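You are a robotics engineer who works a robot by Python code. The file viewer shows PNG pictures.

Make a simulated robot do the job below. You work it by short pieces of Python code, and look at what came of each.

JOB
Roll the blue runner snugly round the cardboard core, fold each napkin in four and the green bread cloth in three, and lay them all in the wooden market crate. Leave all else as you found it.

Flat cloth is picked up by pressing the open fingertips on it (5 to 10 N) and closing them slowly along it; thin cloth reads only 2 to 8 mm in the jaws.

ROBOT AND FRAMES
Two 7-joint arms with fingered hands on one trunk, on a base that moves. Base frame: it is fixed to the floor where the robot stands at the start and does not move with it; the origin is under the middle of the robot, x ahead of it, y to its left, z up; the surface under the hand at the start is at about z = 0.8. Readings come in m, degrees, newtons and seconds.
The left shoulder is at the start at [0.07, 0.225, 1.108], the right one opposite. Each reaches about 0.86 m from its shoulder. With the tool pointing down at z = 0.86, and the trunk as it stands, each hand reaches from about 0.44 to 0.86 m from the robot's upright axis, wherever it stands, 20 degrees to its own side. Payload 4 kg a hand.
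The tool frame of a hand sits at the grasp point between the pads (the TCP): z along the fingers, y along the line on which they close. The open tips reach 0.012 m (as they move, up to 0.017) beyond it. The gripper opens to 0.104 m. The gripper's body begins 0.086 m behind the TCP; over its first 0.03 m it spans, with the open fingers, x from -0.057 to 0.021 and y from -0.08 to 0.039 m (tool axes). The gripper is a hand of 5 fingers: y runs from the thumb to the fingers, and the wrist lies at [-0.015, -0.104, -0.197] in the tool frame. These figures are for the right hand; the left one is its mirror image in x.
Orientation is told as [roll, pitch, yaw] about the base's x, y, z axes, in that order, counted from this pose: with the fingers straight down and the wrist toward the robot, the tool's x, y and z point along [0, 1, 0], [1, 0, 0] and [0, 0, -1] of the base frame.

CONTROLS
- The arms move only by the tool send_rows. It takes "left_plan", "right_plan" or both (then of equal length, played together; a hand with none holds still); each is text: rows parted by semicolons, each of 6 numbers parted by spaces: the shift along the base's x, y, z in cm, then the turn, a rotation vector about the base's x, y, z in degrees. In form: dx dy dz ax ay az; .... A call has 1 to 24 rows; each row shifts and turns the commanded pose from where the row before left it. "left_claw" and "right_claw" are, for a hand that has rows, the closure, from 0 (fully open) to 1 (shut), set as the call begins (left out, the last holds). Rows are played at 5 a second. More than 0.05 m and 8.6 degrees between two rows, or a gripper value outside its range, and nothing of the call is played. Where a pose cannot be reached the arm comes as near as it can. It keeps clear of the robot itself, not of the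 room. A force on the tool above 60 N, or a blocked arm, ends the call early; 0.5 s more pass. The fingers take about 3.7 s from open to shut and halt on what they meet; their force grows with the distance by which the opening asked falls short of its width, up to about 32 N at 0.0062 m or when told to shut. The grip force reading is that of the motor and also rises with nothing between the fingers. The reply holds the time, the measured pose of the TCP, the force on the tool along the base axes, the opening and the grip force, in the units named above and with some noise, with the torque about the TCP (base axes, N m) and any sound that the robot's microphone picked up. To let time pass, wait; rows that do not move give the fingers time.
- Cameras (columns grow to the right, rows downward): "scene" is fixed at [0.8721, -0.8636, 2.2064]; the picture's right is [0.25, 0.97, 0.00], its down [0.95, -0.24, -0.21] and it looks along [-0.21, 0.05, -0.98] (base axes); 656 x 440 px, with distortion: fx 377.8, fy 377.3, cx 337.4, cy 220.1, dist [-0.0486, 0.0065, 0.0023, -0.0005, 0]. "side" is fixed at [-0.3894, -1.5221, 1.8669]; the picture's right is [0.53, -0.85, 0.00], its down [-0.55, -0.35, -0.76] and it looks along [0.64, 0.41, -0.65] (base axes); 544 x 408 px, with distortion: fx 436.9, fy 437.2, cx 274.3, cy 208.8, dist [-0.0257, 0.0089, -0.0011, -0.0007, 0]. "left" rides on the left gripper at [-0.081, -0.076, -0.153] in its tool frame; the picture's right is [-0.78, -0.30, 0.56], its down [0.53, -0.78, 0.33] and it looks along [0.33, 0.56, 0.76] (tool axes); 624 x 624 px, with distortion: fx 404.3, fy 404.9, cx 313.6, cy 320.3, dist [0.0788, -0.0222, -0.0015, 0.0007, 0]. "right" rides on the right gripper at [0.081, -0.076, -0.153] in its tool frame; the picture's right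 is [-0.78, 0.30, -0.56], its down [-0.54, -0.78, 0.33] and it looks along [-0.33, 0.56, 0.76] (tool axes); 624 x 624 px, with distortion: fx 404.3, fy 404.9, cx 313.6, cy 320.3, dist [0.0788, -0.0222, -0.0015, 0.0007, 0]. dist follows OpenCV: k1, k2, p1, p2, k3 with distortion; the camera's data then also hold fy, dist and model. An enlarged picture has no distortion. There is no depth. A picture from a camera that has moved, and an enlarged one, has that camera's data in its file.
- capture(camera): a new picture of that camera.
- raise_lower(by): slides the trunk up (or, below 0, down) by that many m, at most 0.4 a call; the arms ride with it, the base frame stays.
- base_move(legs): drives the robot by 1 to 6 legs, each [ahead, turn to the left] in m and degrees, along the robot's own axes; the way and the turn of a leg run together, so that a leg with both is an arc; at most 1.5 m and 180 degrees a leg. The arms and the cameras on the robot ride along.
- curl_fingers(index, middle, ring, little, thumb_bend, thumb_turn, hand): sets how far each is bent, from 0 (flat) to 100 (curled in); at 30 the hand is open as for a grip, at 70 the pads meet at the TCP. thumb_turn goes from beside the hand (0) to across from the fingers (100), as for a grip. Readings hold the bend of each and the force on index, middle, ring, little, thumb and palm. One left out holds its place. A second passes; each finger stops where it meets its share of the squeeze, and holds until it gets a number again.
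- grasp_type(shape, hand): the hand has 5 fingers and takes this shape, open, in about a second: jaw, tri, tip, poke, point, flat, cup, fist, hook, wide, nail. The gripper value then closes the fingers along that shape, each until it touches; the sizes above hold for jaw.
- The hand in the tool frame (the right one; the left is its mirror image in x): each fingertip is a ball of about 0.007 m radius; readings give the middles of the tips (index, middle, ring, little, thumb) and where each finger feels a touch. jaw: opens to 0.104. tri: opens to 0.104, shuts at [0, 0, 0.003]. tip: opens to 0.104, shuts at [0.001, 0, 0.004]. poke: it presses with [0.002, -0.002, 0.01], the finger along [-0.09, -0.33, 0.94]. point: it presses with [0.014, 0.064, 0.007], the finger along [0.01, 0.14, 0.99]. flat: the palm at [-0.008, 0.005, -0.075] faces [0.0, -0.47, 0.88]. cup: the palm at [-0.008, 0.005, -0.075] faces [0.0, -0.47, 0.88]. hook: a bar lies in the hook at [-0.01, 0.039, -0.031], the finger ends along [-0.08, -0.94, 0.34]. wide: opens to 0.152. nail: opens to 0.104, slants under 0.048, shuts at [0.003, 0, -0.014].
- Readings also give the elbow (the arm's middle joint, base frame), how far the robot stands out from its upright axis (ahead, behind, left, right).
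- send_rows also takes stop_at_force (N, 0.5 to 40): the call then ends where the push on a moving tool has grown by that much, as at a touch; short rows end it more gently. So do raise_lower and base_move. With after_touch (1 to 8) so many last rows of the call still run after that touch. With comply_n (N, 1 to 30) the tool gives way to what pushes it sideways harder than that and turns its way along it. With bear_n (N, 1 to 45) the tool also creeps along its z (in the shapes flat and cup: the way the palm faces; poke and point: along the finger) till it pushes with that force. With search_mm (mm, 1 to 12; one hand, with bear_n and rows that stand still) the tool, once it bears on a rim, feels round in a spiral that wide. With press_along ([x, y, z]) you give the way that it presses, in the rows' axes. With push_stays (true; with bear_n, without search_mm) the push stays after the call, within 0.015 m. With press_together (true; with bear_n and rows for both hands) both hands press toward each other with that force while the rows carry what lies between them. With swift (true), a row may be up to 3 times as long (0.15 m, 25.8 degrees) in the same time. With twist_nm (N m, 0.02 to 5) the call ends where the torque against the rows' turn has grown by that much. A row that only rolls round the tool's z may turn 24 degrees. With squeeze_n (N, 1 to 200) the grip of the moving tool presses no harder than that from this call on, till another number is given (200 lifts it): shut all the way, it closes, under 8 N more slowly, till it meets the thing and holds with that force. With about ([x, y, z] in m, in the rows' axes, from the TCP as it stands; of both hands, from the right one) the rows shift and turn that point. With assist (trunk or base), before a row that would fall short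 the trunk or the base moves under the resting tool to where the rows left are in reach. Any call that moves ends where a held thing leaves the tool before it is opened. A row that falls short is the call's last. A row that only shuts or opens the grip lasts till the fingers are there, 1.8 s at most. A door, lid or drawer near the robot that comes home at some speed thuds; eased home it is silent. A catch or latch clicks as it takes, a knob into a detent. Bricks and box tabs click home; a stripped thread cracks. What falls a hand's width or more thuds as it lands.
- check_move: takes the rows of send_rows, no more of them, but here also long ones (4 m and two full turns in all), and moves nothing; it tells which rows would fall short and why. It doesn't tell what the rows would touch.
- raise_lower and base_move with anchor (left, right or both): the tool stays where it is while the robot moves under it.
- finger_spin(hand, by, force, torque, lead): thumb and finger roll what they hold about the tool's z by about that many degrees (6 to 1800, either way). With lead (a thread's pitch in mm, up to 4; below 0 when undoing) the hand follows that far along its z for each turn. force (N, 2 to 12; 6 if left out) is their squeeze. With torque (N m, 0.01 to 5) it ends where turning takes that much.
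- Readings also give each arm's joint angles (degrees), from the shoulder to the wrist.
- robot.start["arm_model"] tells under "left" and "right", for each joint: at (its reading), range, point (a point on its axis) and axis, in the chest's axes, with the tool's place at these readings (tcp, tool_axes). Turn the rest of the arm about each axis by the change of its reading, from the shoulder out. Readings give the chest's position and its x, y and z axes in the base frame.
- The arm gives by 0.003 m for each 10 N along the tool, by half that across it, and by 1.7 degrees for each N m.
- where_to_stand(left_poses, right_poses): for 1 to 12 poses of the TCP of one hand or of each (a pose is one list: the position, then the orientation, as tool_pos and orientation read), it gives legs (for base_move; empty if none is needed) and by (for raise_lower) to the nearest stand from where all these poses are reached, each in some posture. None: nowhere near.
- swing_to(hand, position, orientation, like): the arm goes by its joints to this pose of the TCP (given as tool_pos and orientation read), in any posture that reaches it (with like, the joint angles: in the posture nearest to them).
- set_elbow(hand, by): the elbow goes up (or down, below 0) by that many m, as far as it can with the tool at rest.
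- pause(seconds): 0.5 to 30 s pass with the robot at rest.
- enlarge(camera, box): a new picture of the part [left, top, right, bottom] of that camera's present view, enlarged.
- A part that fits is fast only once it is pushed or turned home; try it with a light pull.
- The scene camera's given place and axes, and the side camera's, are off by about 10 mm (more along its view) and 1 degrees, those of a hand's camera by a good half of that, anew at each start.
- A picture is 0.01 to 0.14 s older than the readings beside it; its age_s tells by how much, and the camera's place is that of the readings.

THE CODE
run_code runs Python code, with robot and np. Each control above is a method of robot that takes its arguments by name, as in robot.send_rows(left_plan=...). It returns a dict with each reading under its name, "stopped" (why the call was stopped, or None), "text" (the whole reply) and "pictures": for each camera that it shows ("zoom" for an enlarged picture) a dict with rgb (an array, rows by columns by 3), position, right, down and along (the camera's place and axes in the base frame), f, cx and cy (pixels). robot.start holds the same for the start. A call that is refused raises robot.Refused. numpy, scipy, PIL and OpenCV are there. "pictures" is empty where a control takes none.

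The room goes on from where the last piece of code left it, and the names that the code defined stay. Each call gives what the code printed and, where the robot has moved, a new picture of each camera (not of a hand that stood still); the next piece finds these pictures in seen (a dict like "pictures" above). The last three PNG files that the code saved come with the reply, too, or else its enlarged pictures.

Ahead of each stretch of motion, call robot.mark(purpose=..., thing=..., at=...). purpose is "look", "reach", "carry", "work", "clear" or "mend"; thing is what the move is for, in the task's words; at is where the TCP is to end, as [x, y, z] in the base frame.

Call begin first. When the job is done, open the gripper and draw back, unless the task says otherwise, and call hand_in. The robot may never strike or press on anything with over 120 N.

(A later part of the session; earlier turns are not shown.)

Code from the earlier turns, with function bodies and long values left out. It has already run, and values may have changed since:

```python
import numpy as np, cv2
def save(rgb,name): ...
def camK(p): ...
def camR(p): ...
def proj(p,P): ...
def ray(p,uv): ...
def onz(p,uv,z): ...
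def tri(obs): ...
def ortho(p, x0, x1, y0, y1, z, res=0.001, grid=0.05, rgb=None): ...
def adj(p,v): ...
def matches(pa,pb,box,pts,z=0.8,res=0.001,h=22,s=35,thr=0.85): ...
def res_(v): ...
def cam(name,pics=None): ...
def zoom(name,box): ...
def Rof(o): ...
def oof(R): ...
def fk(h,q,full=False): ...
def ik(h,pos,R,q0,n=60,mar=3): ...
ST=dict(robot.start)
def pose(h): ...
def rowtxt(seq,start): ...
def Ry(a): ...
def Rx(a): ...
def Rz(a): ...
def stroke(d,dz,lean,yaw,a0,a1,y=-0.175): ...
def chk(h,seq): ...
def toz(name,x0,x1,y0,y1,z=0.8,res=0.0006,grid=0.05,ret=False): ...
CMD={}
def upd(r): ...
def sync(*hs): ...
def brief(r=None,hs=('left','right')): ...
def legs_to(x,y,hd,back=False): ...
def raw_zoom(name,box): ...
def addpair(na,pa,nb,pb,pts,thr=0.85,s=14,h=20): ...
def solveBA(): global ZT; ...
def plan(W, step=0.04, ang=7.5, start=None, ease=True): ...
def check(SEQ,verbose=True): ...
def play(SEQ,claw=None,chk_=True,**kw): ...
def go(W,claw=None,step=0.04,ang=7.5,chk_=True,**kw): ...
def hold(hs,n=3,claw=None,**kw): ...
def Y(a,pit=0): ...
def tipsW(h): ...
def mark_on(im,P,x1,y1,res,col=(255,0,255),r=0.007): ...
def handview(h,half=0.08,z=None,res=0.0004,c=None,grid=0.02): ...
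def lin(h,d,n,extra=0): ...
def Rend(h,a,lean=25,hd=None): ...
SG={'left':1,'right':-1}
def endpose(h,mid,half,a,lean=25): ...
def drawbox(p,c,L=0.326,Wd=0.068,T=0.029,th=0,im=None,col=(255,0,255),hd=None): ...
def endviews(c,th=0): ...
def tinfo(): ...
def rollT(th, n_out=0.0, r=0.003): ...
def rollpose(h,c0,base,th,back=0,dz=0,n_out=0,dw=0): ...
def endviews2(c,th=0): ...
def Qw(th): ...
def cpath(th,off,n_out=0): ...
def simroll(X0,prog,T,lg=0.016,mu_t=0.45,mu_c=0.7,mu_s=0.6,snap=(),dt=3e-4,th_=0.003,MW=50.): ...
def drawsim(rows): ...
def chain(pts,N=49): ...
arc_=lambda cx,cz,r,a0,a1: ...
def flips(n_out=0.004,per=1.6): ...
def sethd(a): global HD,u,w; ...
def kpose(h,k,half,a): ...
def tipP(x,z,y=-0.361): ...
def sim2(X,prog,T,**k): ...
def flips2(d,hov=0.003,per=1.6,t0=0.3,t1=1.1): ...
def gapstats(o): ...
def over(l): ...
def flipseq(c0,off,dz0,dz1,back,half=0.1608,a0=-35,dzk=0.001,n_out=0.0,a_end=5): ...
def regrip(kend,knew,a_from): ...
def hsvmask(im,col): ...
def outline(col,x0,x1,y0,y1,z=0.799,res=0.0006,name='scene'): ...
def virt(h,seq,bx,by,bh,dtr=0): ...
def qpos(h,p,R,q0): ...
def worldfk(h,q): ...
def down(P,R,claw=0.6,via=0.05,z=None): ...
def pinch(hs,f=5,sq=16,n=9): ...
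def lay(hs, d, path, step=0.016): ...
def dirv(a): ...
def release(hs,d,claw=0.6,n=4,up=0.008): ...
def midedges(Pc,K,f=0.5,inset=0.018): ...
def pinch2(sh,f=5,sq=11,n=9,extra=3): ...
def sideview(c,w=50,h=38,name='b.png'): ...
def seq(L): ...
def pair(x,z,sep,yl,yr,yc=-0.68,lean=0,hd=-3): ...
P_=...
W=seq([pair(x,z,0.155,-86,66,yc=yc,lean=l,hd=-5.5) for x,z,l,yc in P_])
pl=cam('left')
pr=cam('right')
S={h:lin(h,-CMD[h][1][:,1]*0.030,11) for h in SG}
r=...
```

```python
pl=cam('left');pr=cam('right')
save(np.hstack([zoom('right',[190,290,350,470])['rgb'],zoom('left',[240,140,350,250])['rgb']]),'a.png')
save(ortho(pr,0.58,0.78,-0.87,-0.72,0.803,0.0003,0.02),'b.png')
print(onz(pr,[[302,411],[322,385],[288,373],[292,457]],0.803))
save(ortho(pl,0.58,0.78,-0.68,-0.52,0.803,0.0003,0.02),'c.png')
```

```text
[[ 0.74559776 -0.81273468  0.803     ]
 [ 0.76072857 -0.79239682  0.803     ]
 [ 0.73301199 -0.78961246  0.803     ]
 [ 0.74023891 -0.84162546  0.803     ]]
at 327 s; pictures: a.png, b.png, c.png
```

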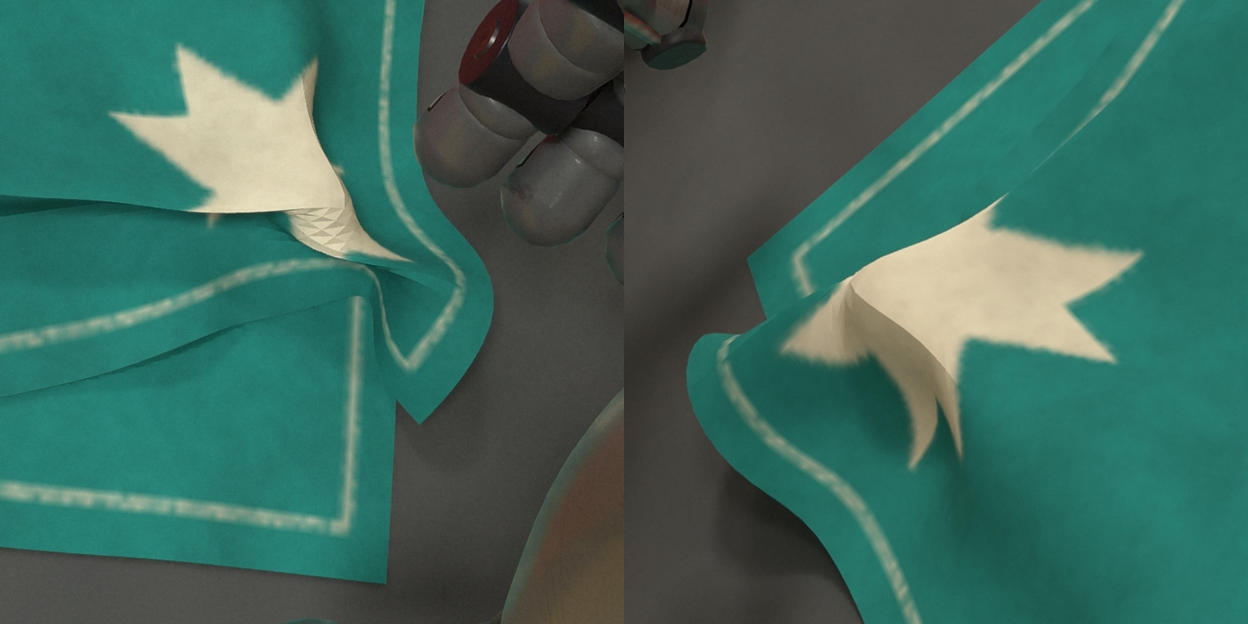

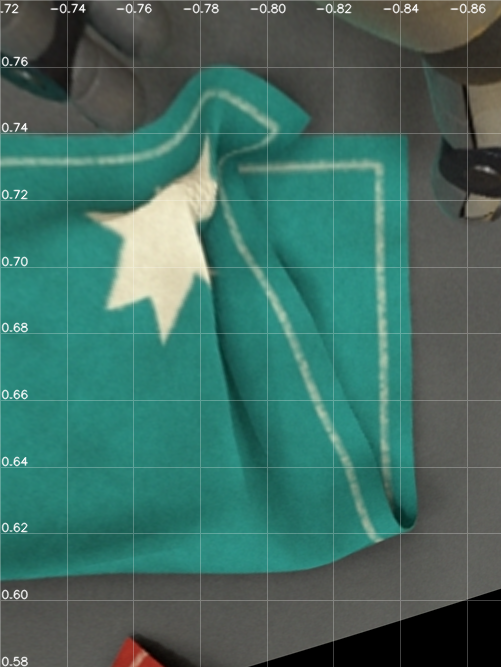

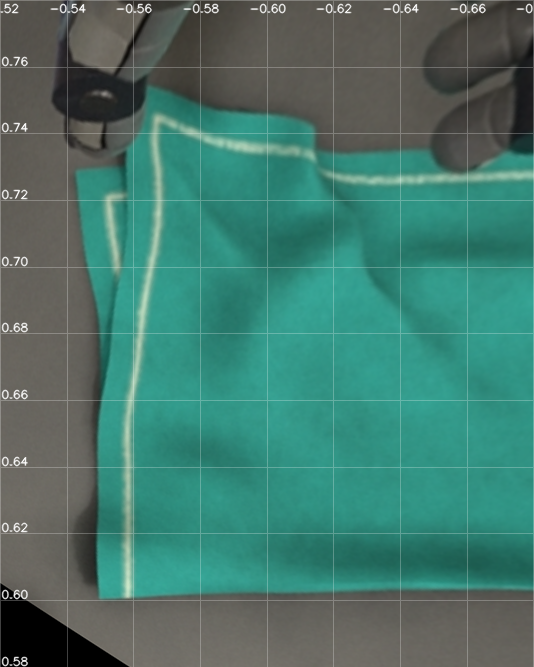

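```python
robot.mark(purpose='mend',thing='teal napkin',at=[0.732,-0.778,0.815])
R=Y(106)
go({'right':[((0.722,-0.792,0.865),Y(96)),((0.7325,-0.7785,0.845),R),((0.7325,-0.7785,0.820),R)]},claw=0.645,step=0.016,ang=6)
print(ST['right_opening'],tipsW('right').round(3)[[0,1,4]])
hold(['right'],4,bear_n=4);brief(hs=['right']);sync('right')
a=zoom('right',[190,300,380,520])['rgb']
p,R=CMD['right'];n=6
S={'right':[(p+np.array([-0.003,-0.017,0])*(i+1)/n,Rz(-9*(i+1)/n)@R) for i in range(n)]};S['right']+=S['right'][-1:]*2
r=play(S,claw=0.33,chk_=False,bear_n=4);brief(r,['right']);sync('right')
b=zoom('right',[190,300,380,520])['rgb']
save(np.hstack([a,b]),'a.png')
```

```text
0.038 [[ 0.722 -0.756  0.817]
 [ 0.738 -0.751  0.817]
 [ 0.742 -0.804  0.818]]
r pos [0.7342, -0.7794, 0.8128] ori [0.0, -0.3, 106.2] F [0.0, -1.0, 0.6] open 0.038 grip 0.1 ff [0.1, 0.1, 0.0, 0.0, 0.0, 0.0]
r pos [0.7316, -0.7953, 0.8125] ori [-0.2, -0.4, 97.1] F [-0.1, 1.4, 2.7] open 0.0436 grip 1.3 ff [0.0, 0.1, 0.0, 0.1, 0.0, 0.0]
   left_mean force : [1.32, -0.01, 0.11]
   right_mean force : [-0.2, 1.21, 3.13]
   right joints allow a turn about the tool's z of : [200.0, -10.0]
at 333 s; pictures: scene, right, side, a.png
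```

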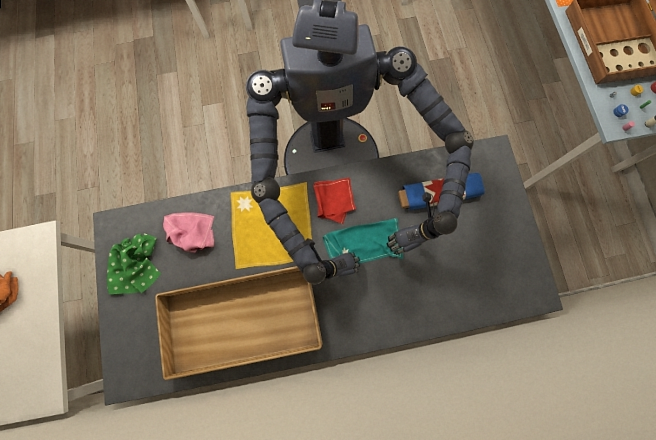

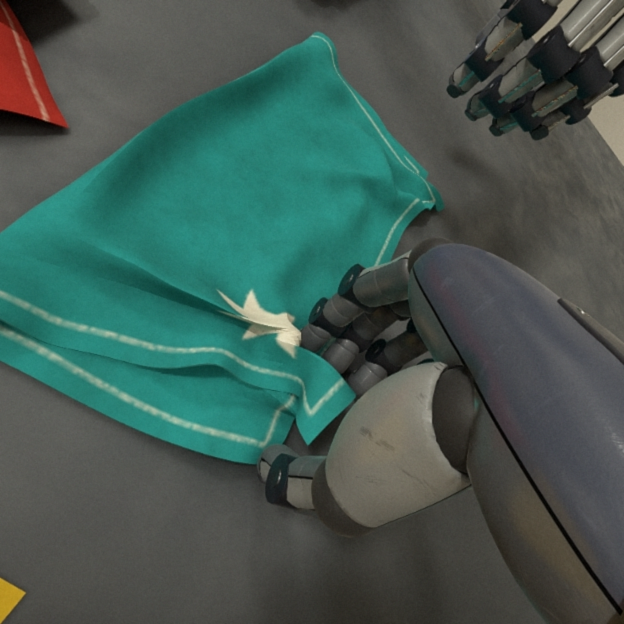

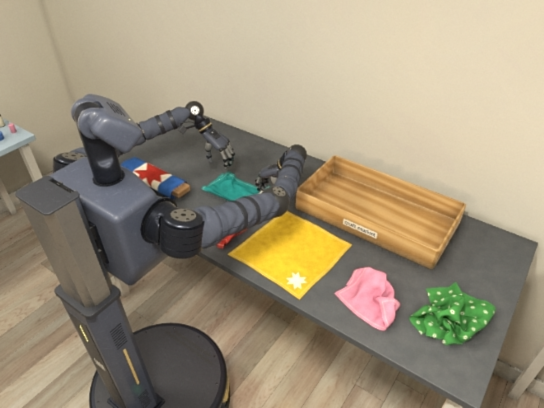

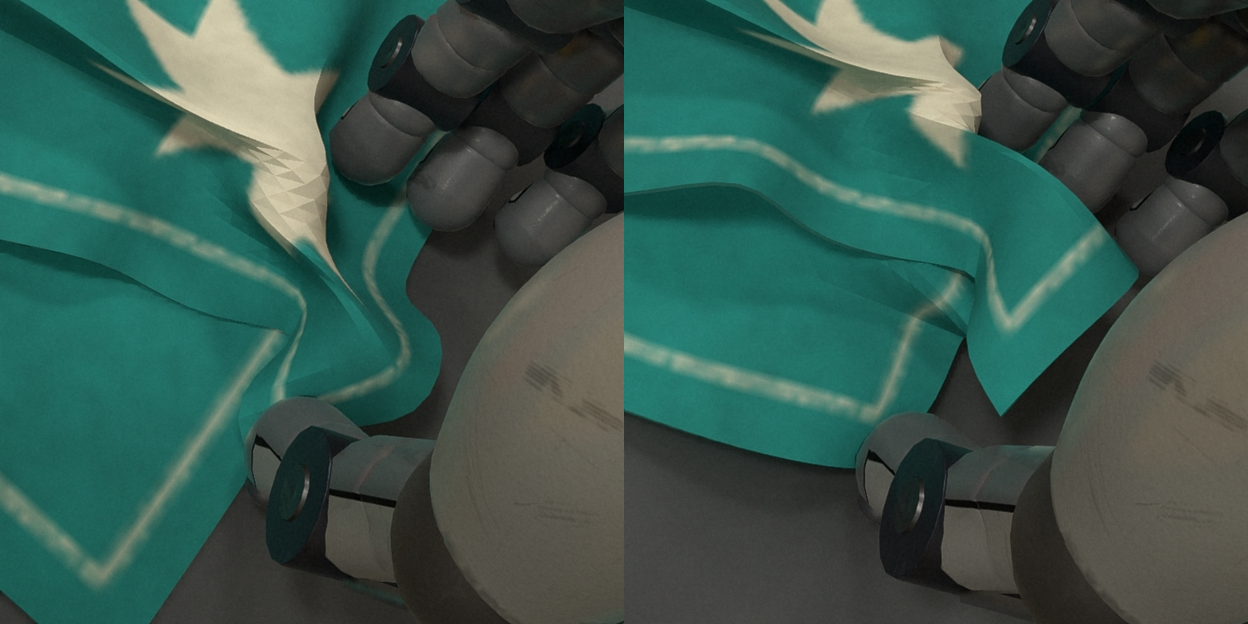

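```python
robot.mark(purpose='reach',thing='teal napkin',at=[0.624,-0.60,0.86])
p,R=CMD['right'];pl_,Rl=CMD['left']
r=go({'right':[(p+[0.002,0.002,0.03],R),((0.69,-0.76,0.885),Y(94)),((0.626,-0.66,0.885),Y(90)),((0.622,-0.605,0.86),Y(90))],
      'left':[(pl_,Rl),((0.711,-0.578,0.88),Y(-89)),((0.714,-0.592,0.868),Y(-90)),((0.715,-0.603,0.86),Y(-90))]},claw=0.5,step=0.03);brief(r)
pl=cam('left');pr=cam('right')
save(np.hstack([mark_on(ortho(pl,0.57,0.79,-0.70,-0.52,0.803,0.0003,0.02),tipsW('left')[[0,1,2,4]],0.79,-0.52,0.0003),mark_on(ortho(pr,0.57,0.79,-0.70,-0.52,0.803,0.0003,0.02),tipsW('right')[[0,1,2,4]],0.79,-0.52,0.0003)]),'a.png')
save(toz('scene',0.52,0.82,-0.90,-0.48,z=0.802,res=0.0005,grid=0.02),'b.png')
```

```text
l pos [0.7161, -0.6033, 0.8598] ori [-0.2, 0.2, -90.4] F [0.8, 0.0, 0.6] open 0.0515 grip 0.0 ff [0.1, 0.0, 0.1, 0.0, 0.1, 0.1]
r pos [0.6217, -0.6054, 0.8575] ori [0.3, 0.5, 90.4] F [0.7, -1.8, 0.7] open 0.0508 grip 0.0 ff [0.1, 0.0, 0.0, 0.0, 0.0, 0.1]
   left joints allow a turn about the tool's z of : [50.0, -100.0]
   right joints allow a turn about the tool's z of : [160.0, -60.0]
at 335 s; pictures: scene, right, left, side, a.png, b.png
```

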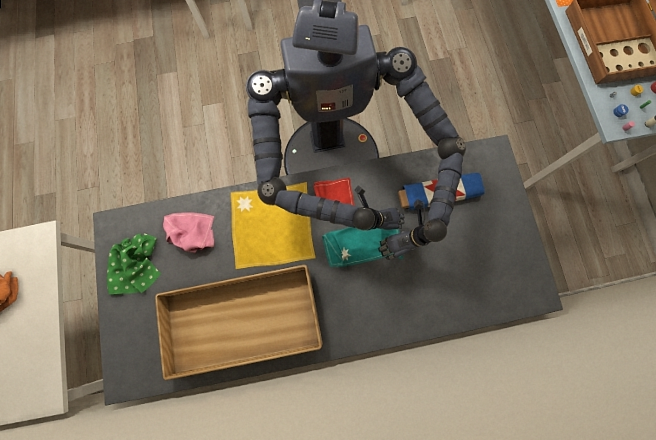

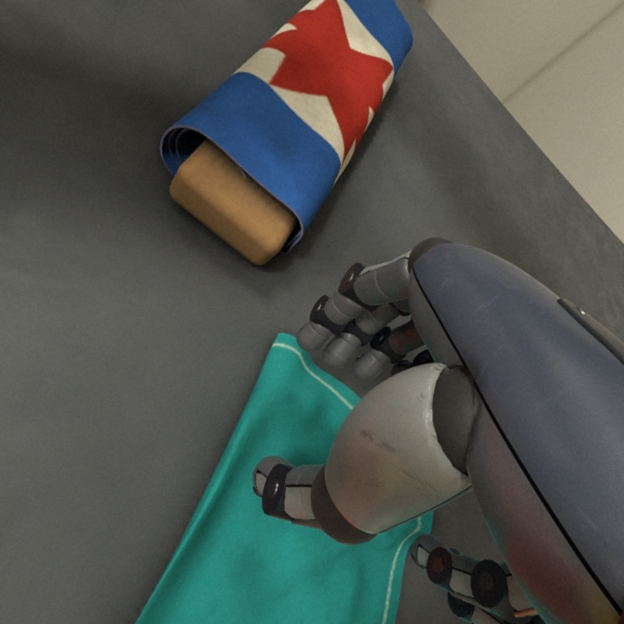

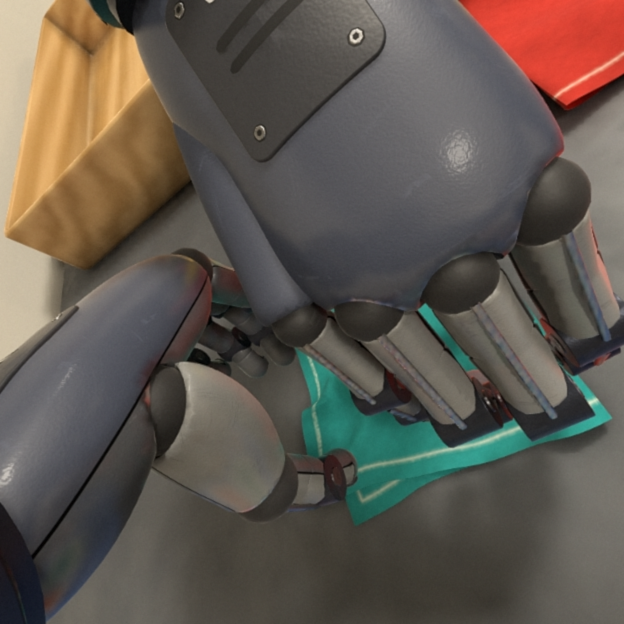

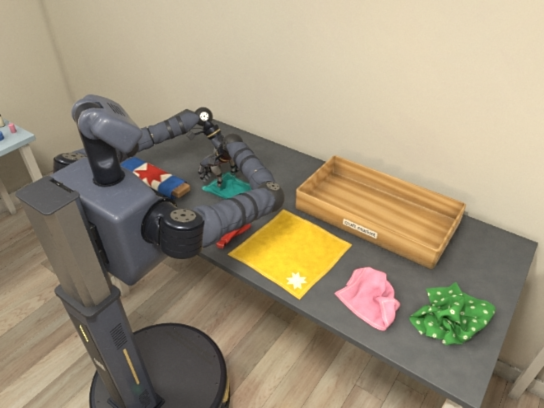

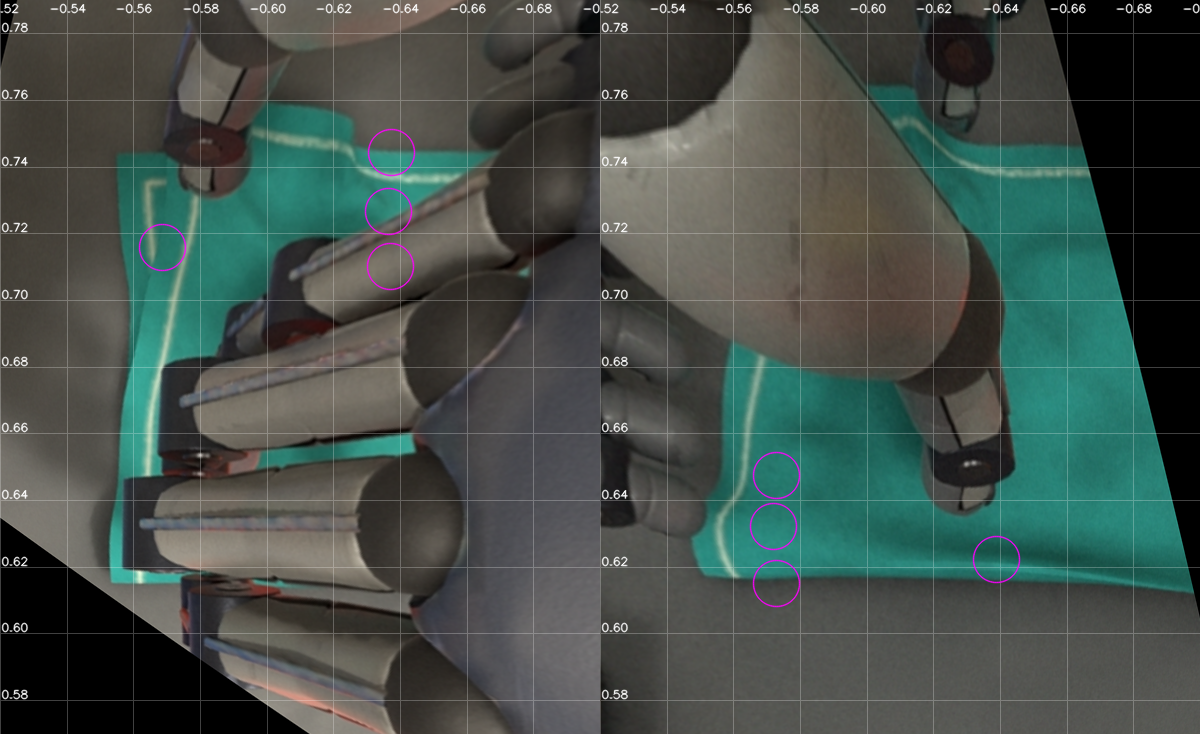

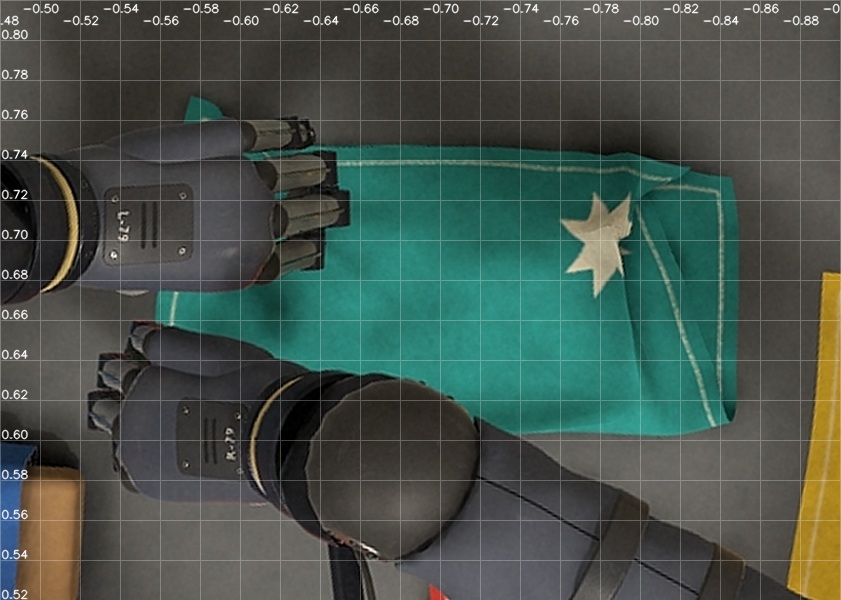

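```python
robot.mark(purpose='reach',thing='teal napkin',at=[0.637,-0.60,0.815])
go({'right':[((0.636,-0.600,0.835),Y(90)),((0.636,-0.600,0.819),Y(90))],'left':[((0.727,-0.609,0.835),Y(-90)),((0.727,-0.609,0.819),Y(-90))]},step=0.018)
pinch(['left','right'],f=6,sq=11,n=12)
robot.mark(purpose='work',thing='teal napkin',at=[0.637,-0.61,0.87])
r=go({h:[(CMD[h][0]+[0,-0.006,0.05],CMD[h][1])] for h in SG},step=0.018);brief(r)
sideview([0.68,-0.64,0.84],50,38)
```

```text
left z 0.8133 0.8142 open 0.0 grip 11.4 Fz 6.0 tips [[-0.007, 0.003, 0.004], [0.0114, 0.0042, 0.0041], [-0.0003, -0.0112, 0.0042]]
right z 0.8126 0.814 open 0.0 grip 11.3 Fz 6.7 tips [[0.0071, 0.0042, 0.0052], [-0.0105, 0.0044, 0.0047], [-0.0006, -0.0094, 0.0044]]
l pos [0.7279, -0.6145, 0.8609] ori [-0.1, 0.1, -90.4] F [0.9, -1.3, -0.1] open 0.0 grip 11.4 ff [0.0, 0.0, 0.0, 0.0, 0.1, 0.0]
r pos [0.6361, -0.6068, 0.86] ori [0.2, 0.5, 90.4] F [0.1, -0.5, -0.9] open 0.0 grip 11.1 ff [0.0, 0.0, 0.0, 0.0, 0.1, 0.0]
   left joints allow a turn about the tool's z of : [40.0, -90.0]
   right joints allow a turn about the tool's z of : [160.0, -50.0]
at 344 s; pictures: scene, right, left, side, b.png
```

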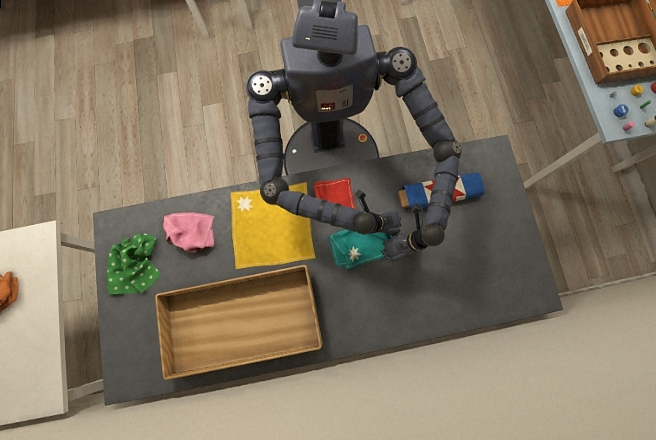

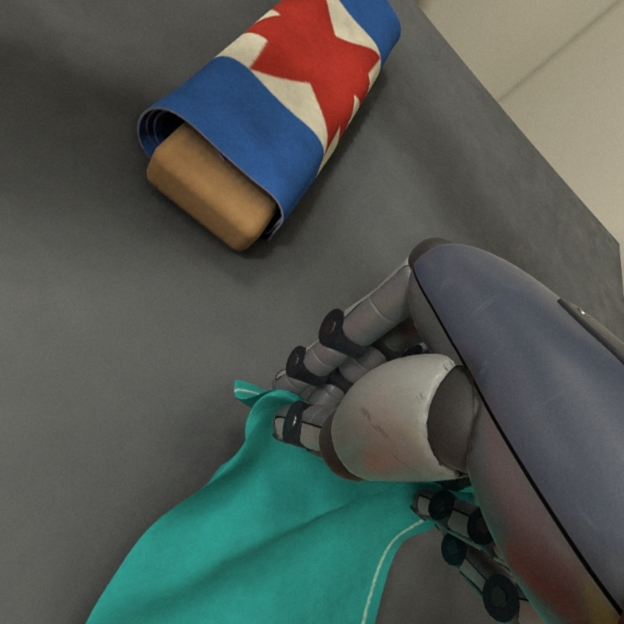

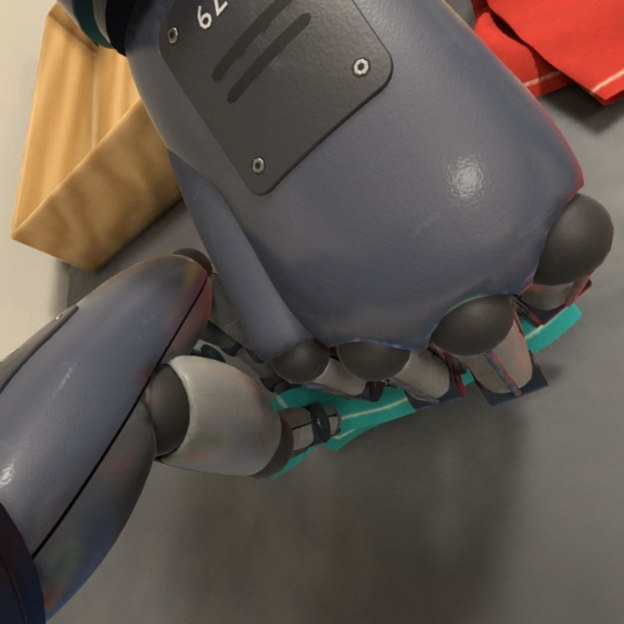

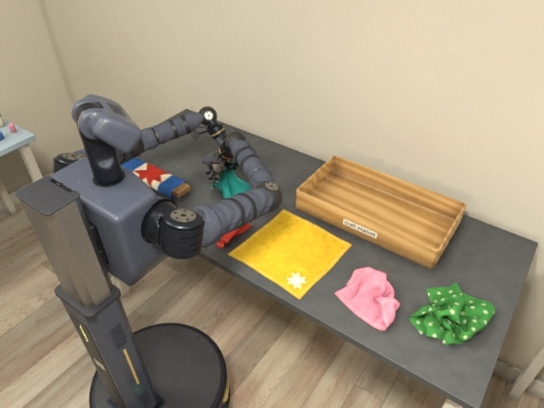

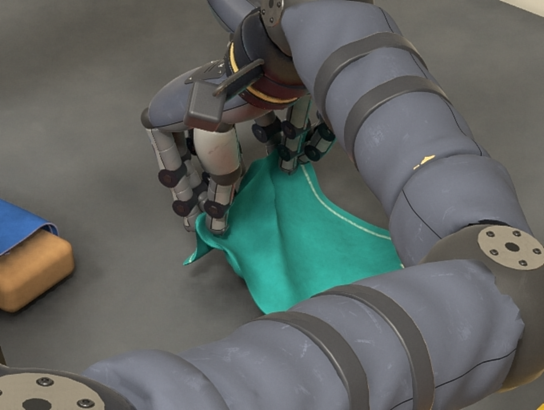

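```python
def row(y,z,x=0.684,roll=0,sep=0.091):
    L=Rx(roll)
    return {'left':(np.array([x+sep/2,y-0.004,z]),L@Y(-90)),'right':(np.array([x-sep/2,y+0.004,z]),L@Y(90))}
full=seq([row(-0.62,0.96),row(-0.555,1.075),row(-0.545,1.045),row(-0.58,1.025),row(-0.70,0.975),row(-0.82,0.89),row(-0.745,0.83)])
print(check(plan(full)))
robot.mark(purpose='work',thing='teal napkin',at=[0.64,-0.555,1.075])
r=go(seq([row(-0.62,0.96),row(-0.56,1.075)]),step=0.03);brief(r)
sideview([0.68,-0.56,0.94],65,55)
save(toz('scene',0.52,0.85,-0.75,-0.40,z=0.9,res=0.0005,grid=0.05),'a.png')
```

```text
True
l pos [0.7301, -0.5635, 1.071] ori [-0.1, 0.1, -89.8] F [-0.3, -0.2, 0.1] open 0.0 grip 11.0 ff [0.0, 0.0, 0.0, 0.0, 0.0, 0.0]
r pos [0.6388, -0.5565, 1.0705] ori [0.6, 0.3, 89.9] F [0.1, -0.9, -1.5] open 0.0 grip 11.0 ff [0.0, 0.1, 0.0, 0.1, 0.0, 0.0]
   left joints allow a turn about the tool's z of : [30.0, -90.0]
   right joints allow a turn about the tool's z of : [120.0, -30.0]
at 346 s; pictures: scene, right, left, side, b.png, a.png
```

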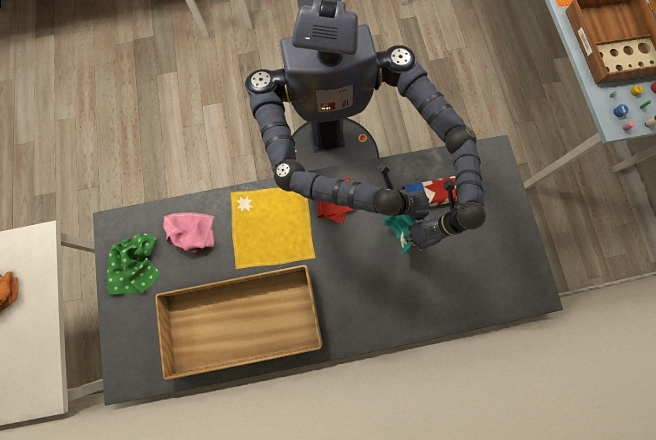

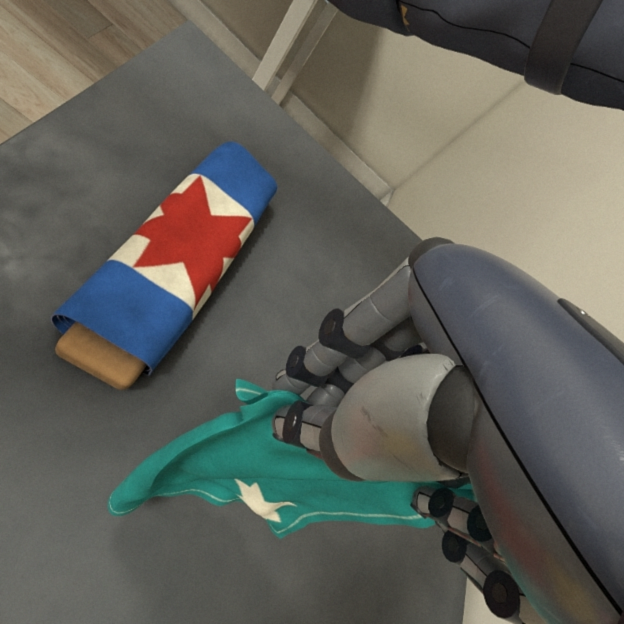

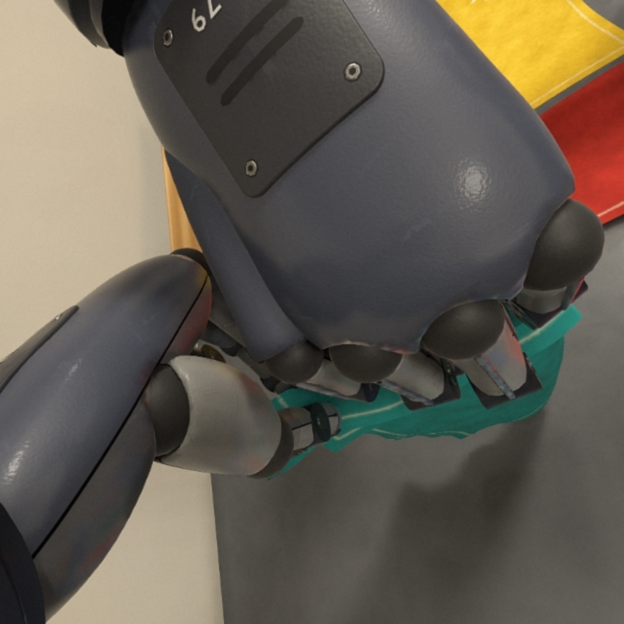

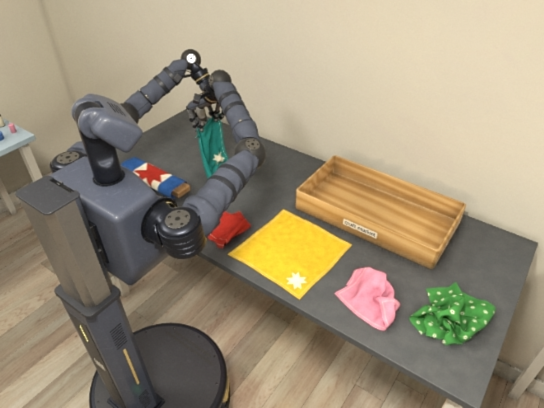

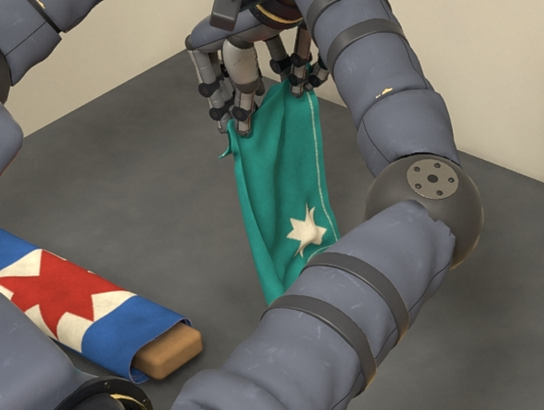

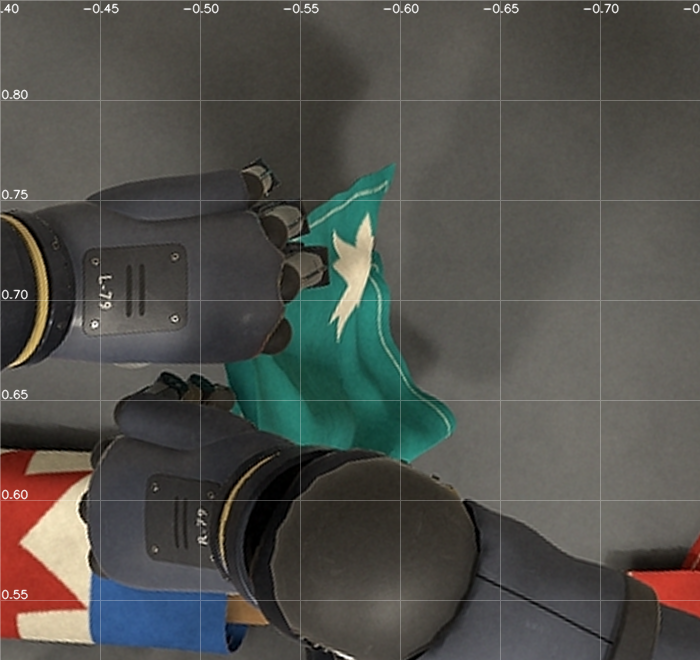

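```python
ps=cam('scene');pr=cam('right')
f=lambda x,y,z:proj(ps,[[x,y,z]])[0]
print(tri([(ps,f(0.640,-0.627,0.9)),(pr,[118,513])]))
print(tri([(ps,f(0.769,-0.597,0.9)),(pr,[280,537])]))
save(np.hstack([zoom('right',[90,380,330,580])['rgb'],zoom('left',[300,330,590,500])['rgb']]),'a.png')
```

```text
(array([ 0.630932  , -0.6142746 ,  0.84382319]), [0.0028665767107172936, 0.002866576710717222])
(array([ 0.76572758, -0.5866709 ,  0.85707321]), [0.0016664307103674432, 0.0016664307103675493])
at 348 s; pictures: a.png
```

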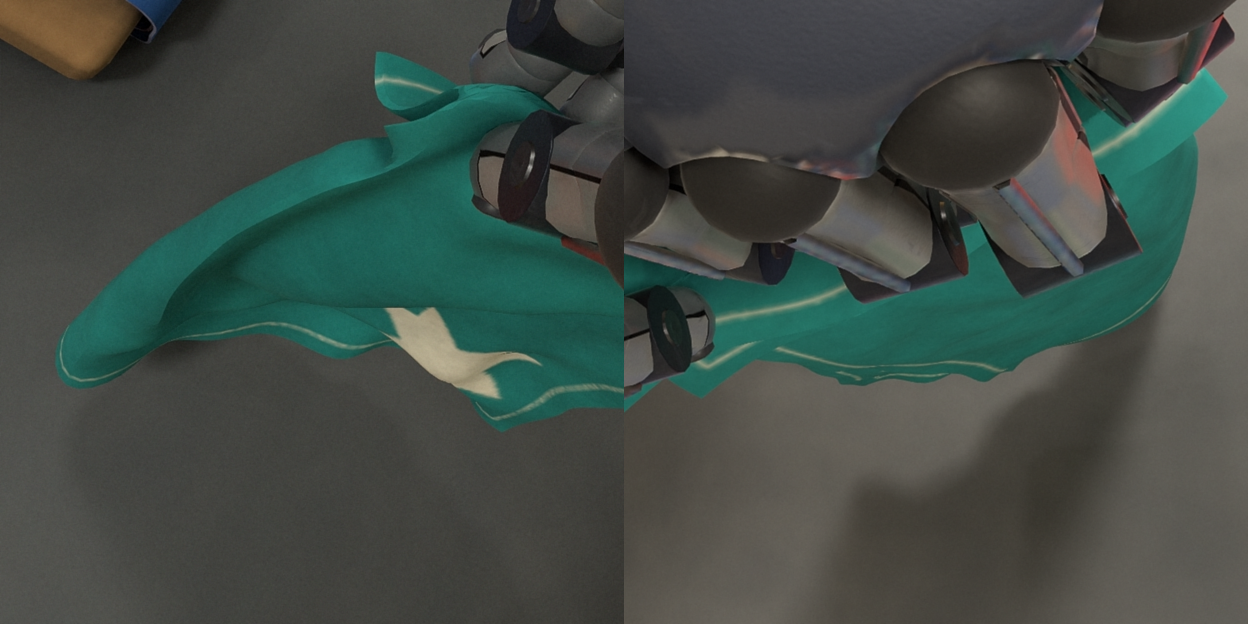

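```python
robot.mark(purpose='work',thing='teal napkin',at=[0.64,-0.76,0.945])
S=plan(seq([row(-0.535,1.045),row(-0.56,1.02),row(-0.63,0.995),row(-0.70,0.97),row(-0.76,0.945)]),step=0.03)
r=play(S);brief(r)
sideview([0.68,-0.68,0.86],65,50)
save(toz('scene',0.52,0.85,-0.85,-0.50,z=0.802,res=0.0005,grid=0.02),'a.png')
```

```text
l pos [0.7299, -0.7634, 0.9409] ori [-0.1, 0.2, -89.8] F [-0.9, 1.2, 1.4] open 0.0 grip 11.0 ff [0.0, 0.0, 0.1, 0.0, 0.0, 0.0]
r pos [0.639, -0.7573, 0.9405] ori [0.4, 0.1, 89.8] F [0.2, -0.8, -0.2] open 0.0 grip 10.7 ff [0.0, 0.0, 0.0, 0.1, 0.1, 0.0]
   left joints allow a turn about the tool's z of : [20.0, -90.0]
   right joints allow a turn about the tool's z of : [170.0, -70.0]
at 351 s; pictures: scene, right, left, side, b.png, a.png
```

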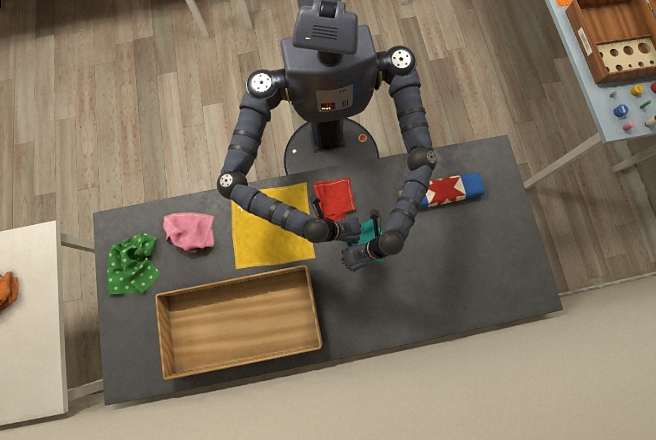

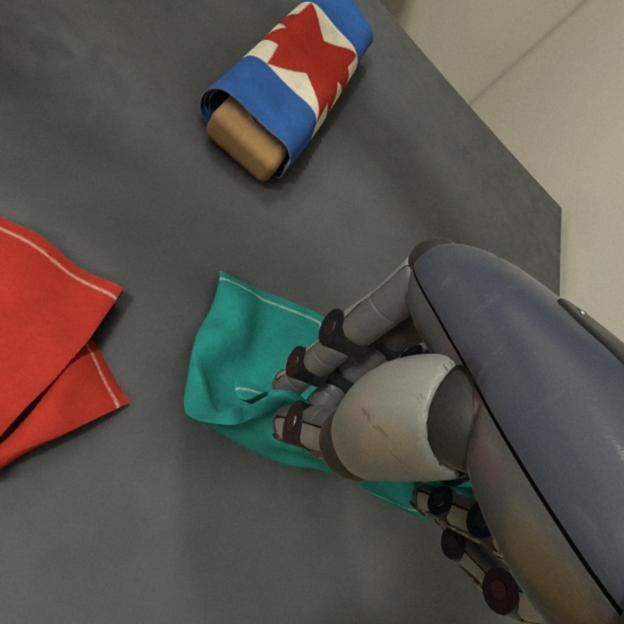

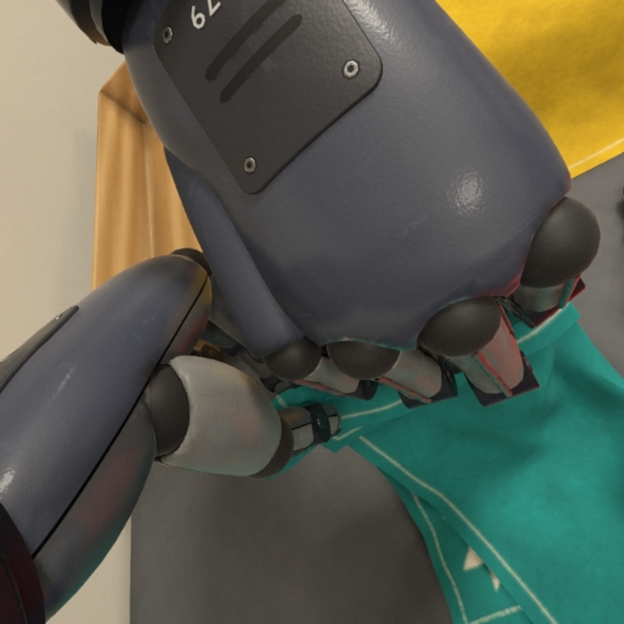

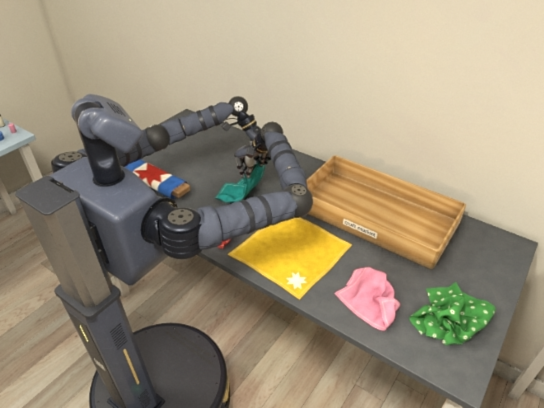

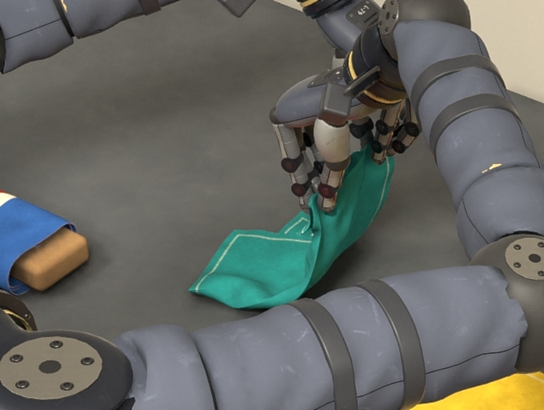

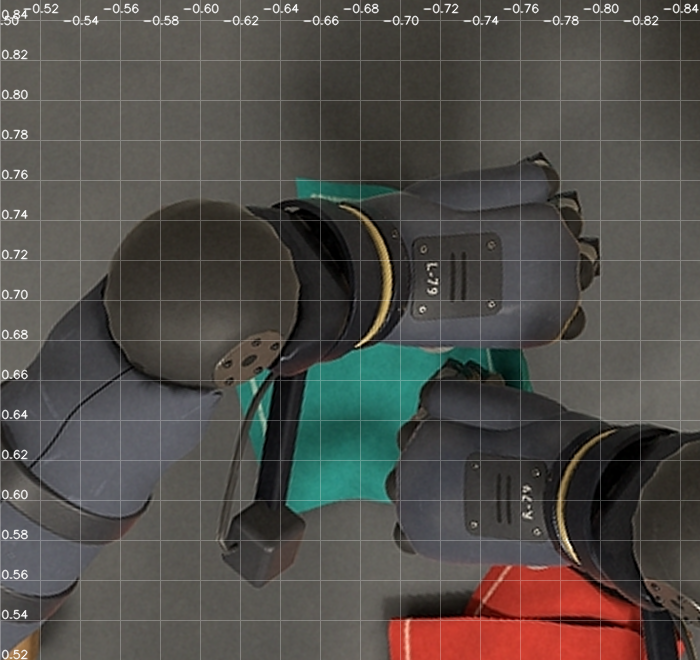

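```python
a=toz('side',0.56,0.80,-0.78,-0.56,z=0.803,res=0.0004,grid=0.02)
b=ortho(cam('right'),0.56,0.80,-0.78,-0.56,0.803,0.0004,0.02)
c=ortho(cam('left'),0.56,0.80,-0.78,-0.56,0.803,0.0004,0.02)
save(np.hstack([a,b,c]),'a.png')
```

```text
at 351 s; pictures: a.png
```

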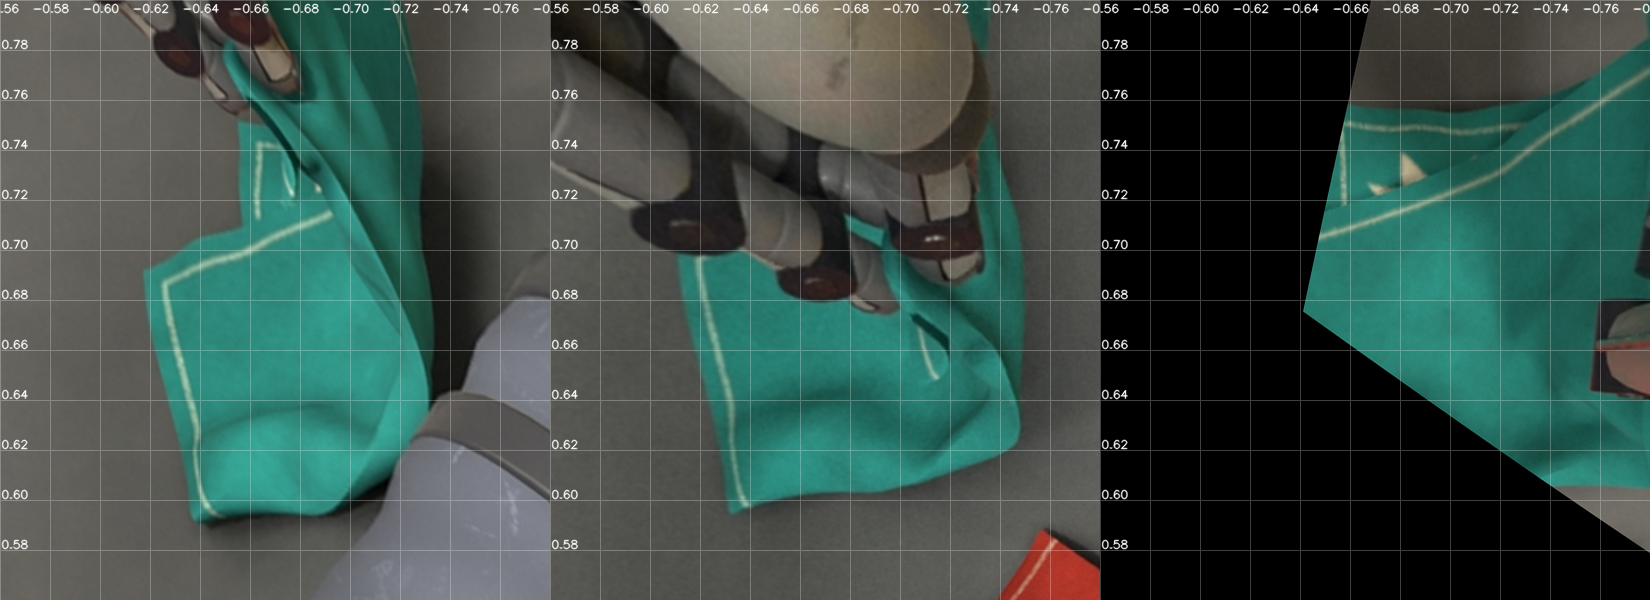

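```python
robot.mark(purpose='work',thing='teal napkin',at=[0.622,-0.708,0.84])
r=go(seq([row(-0.79,0.912,0.674,5),row(-0.792,0.882,0.668,10),row(-0.755,0.862,0.667,16),row(-0.712,0.842,0.667,20)]),step=0.014,ang=4);brief(r)
sideview([0.68,-0.70,0.84],50,40)
a=toz('side',0.56,0.80,-0.82,-0.58,z=0.803,res=0.0004,grid=0.02)
b=ortho(cam('right'),0.56,0.80,-0.82,-0.58,0.803,0.0004,0.02)
c=toz('scene',0.56,0.80,-0.82,-0.58,z=0.803,res=0.0004,grid=0.02)
save(np.hstack([a,b,c]),'a.png')
```

```text
l pos [0.7124, -0.7156, 0.8382] ori [-0.1, 19.8, -89.9] F [0.0, -2.1, 1.7] open 0.0 grip 11.2 ff [0.0, 0.0, 0.0, 0.0, 0.1, 0.0]
r pos [0.6217, -0.708, 0.8372] ori [0.7, -19.9, 89.6] F [0.4, 0.0, 0.3] open 0.0 grip 10.5 ff [0.1, 0.0, 0.0, 0.0, 0.1, 0.0]
   left joints allow a turn about the tool's z of : [20.0, -90.0]
   right joints allow a turn about the tool's z of : [30.0, -70.0]
at 354 s; pictures: scene, right, left, side, b.png, a.png
```

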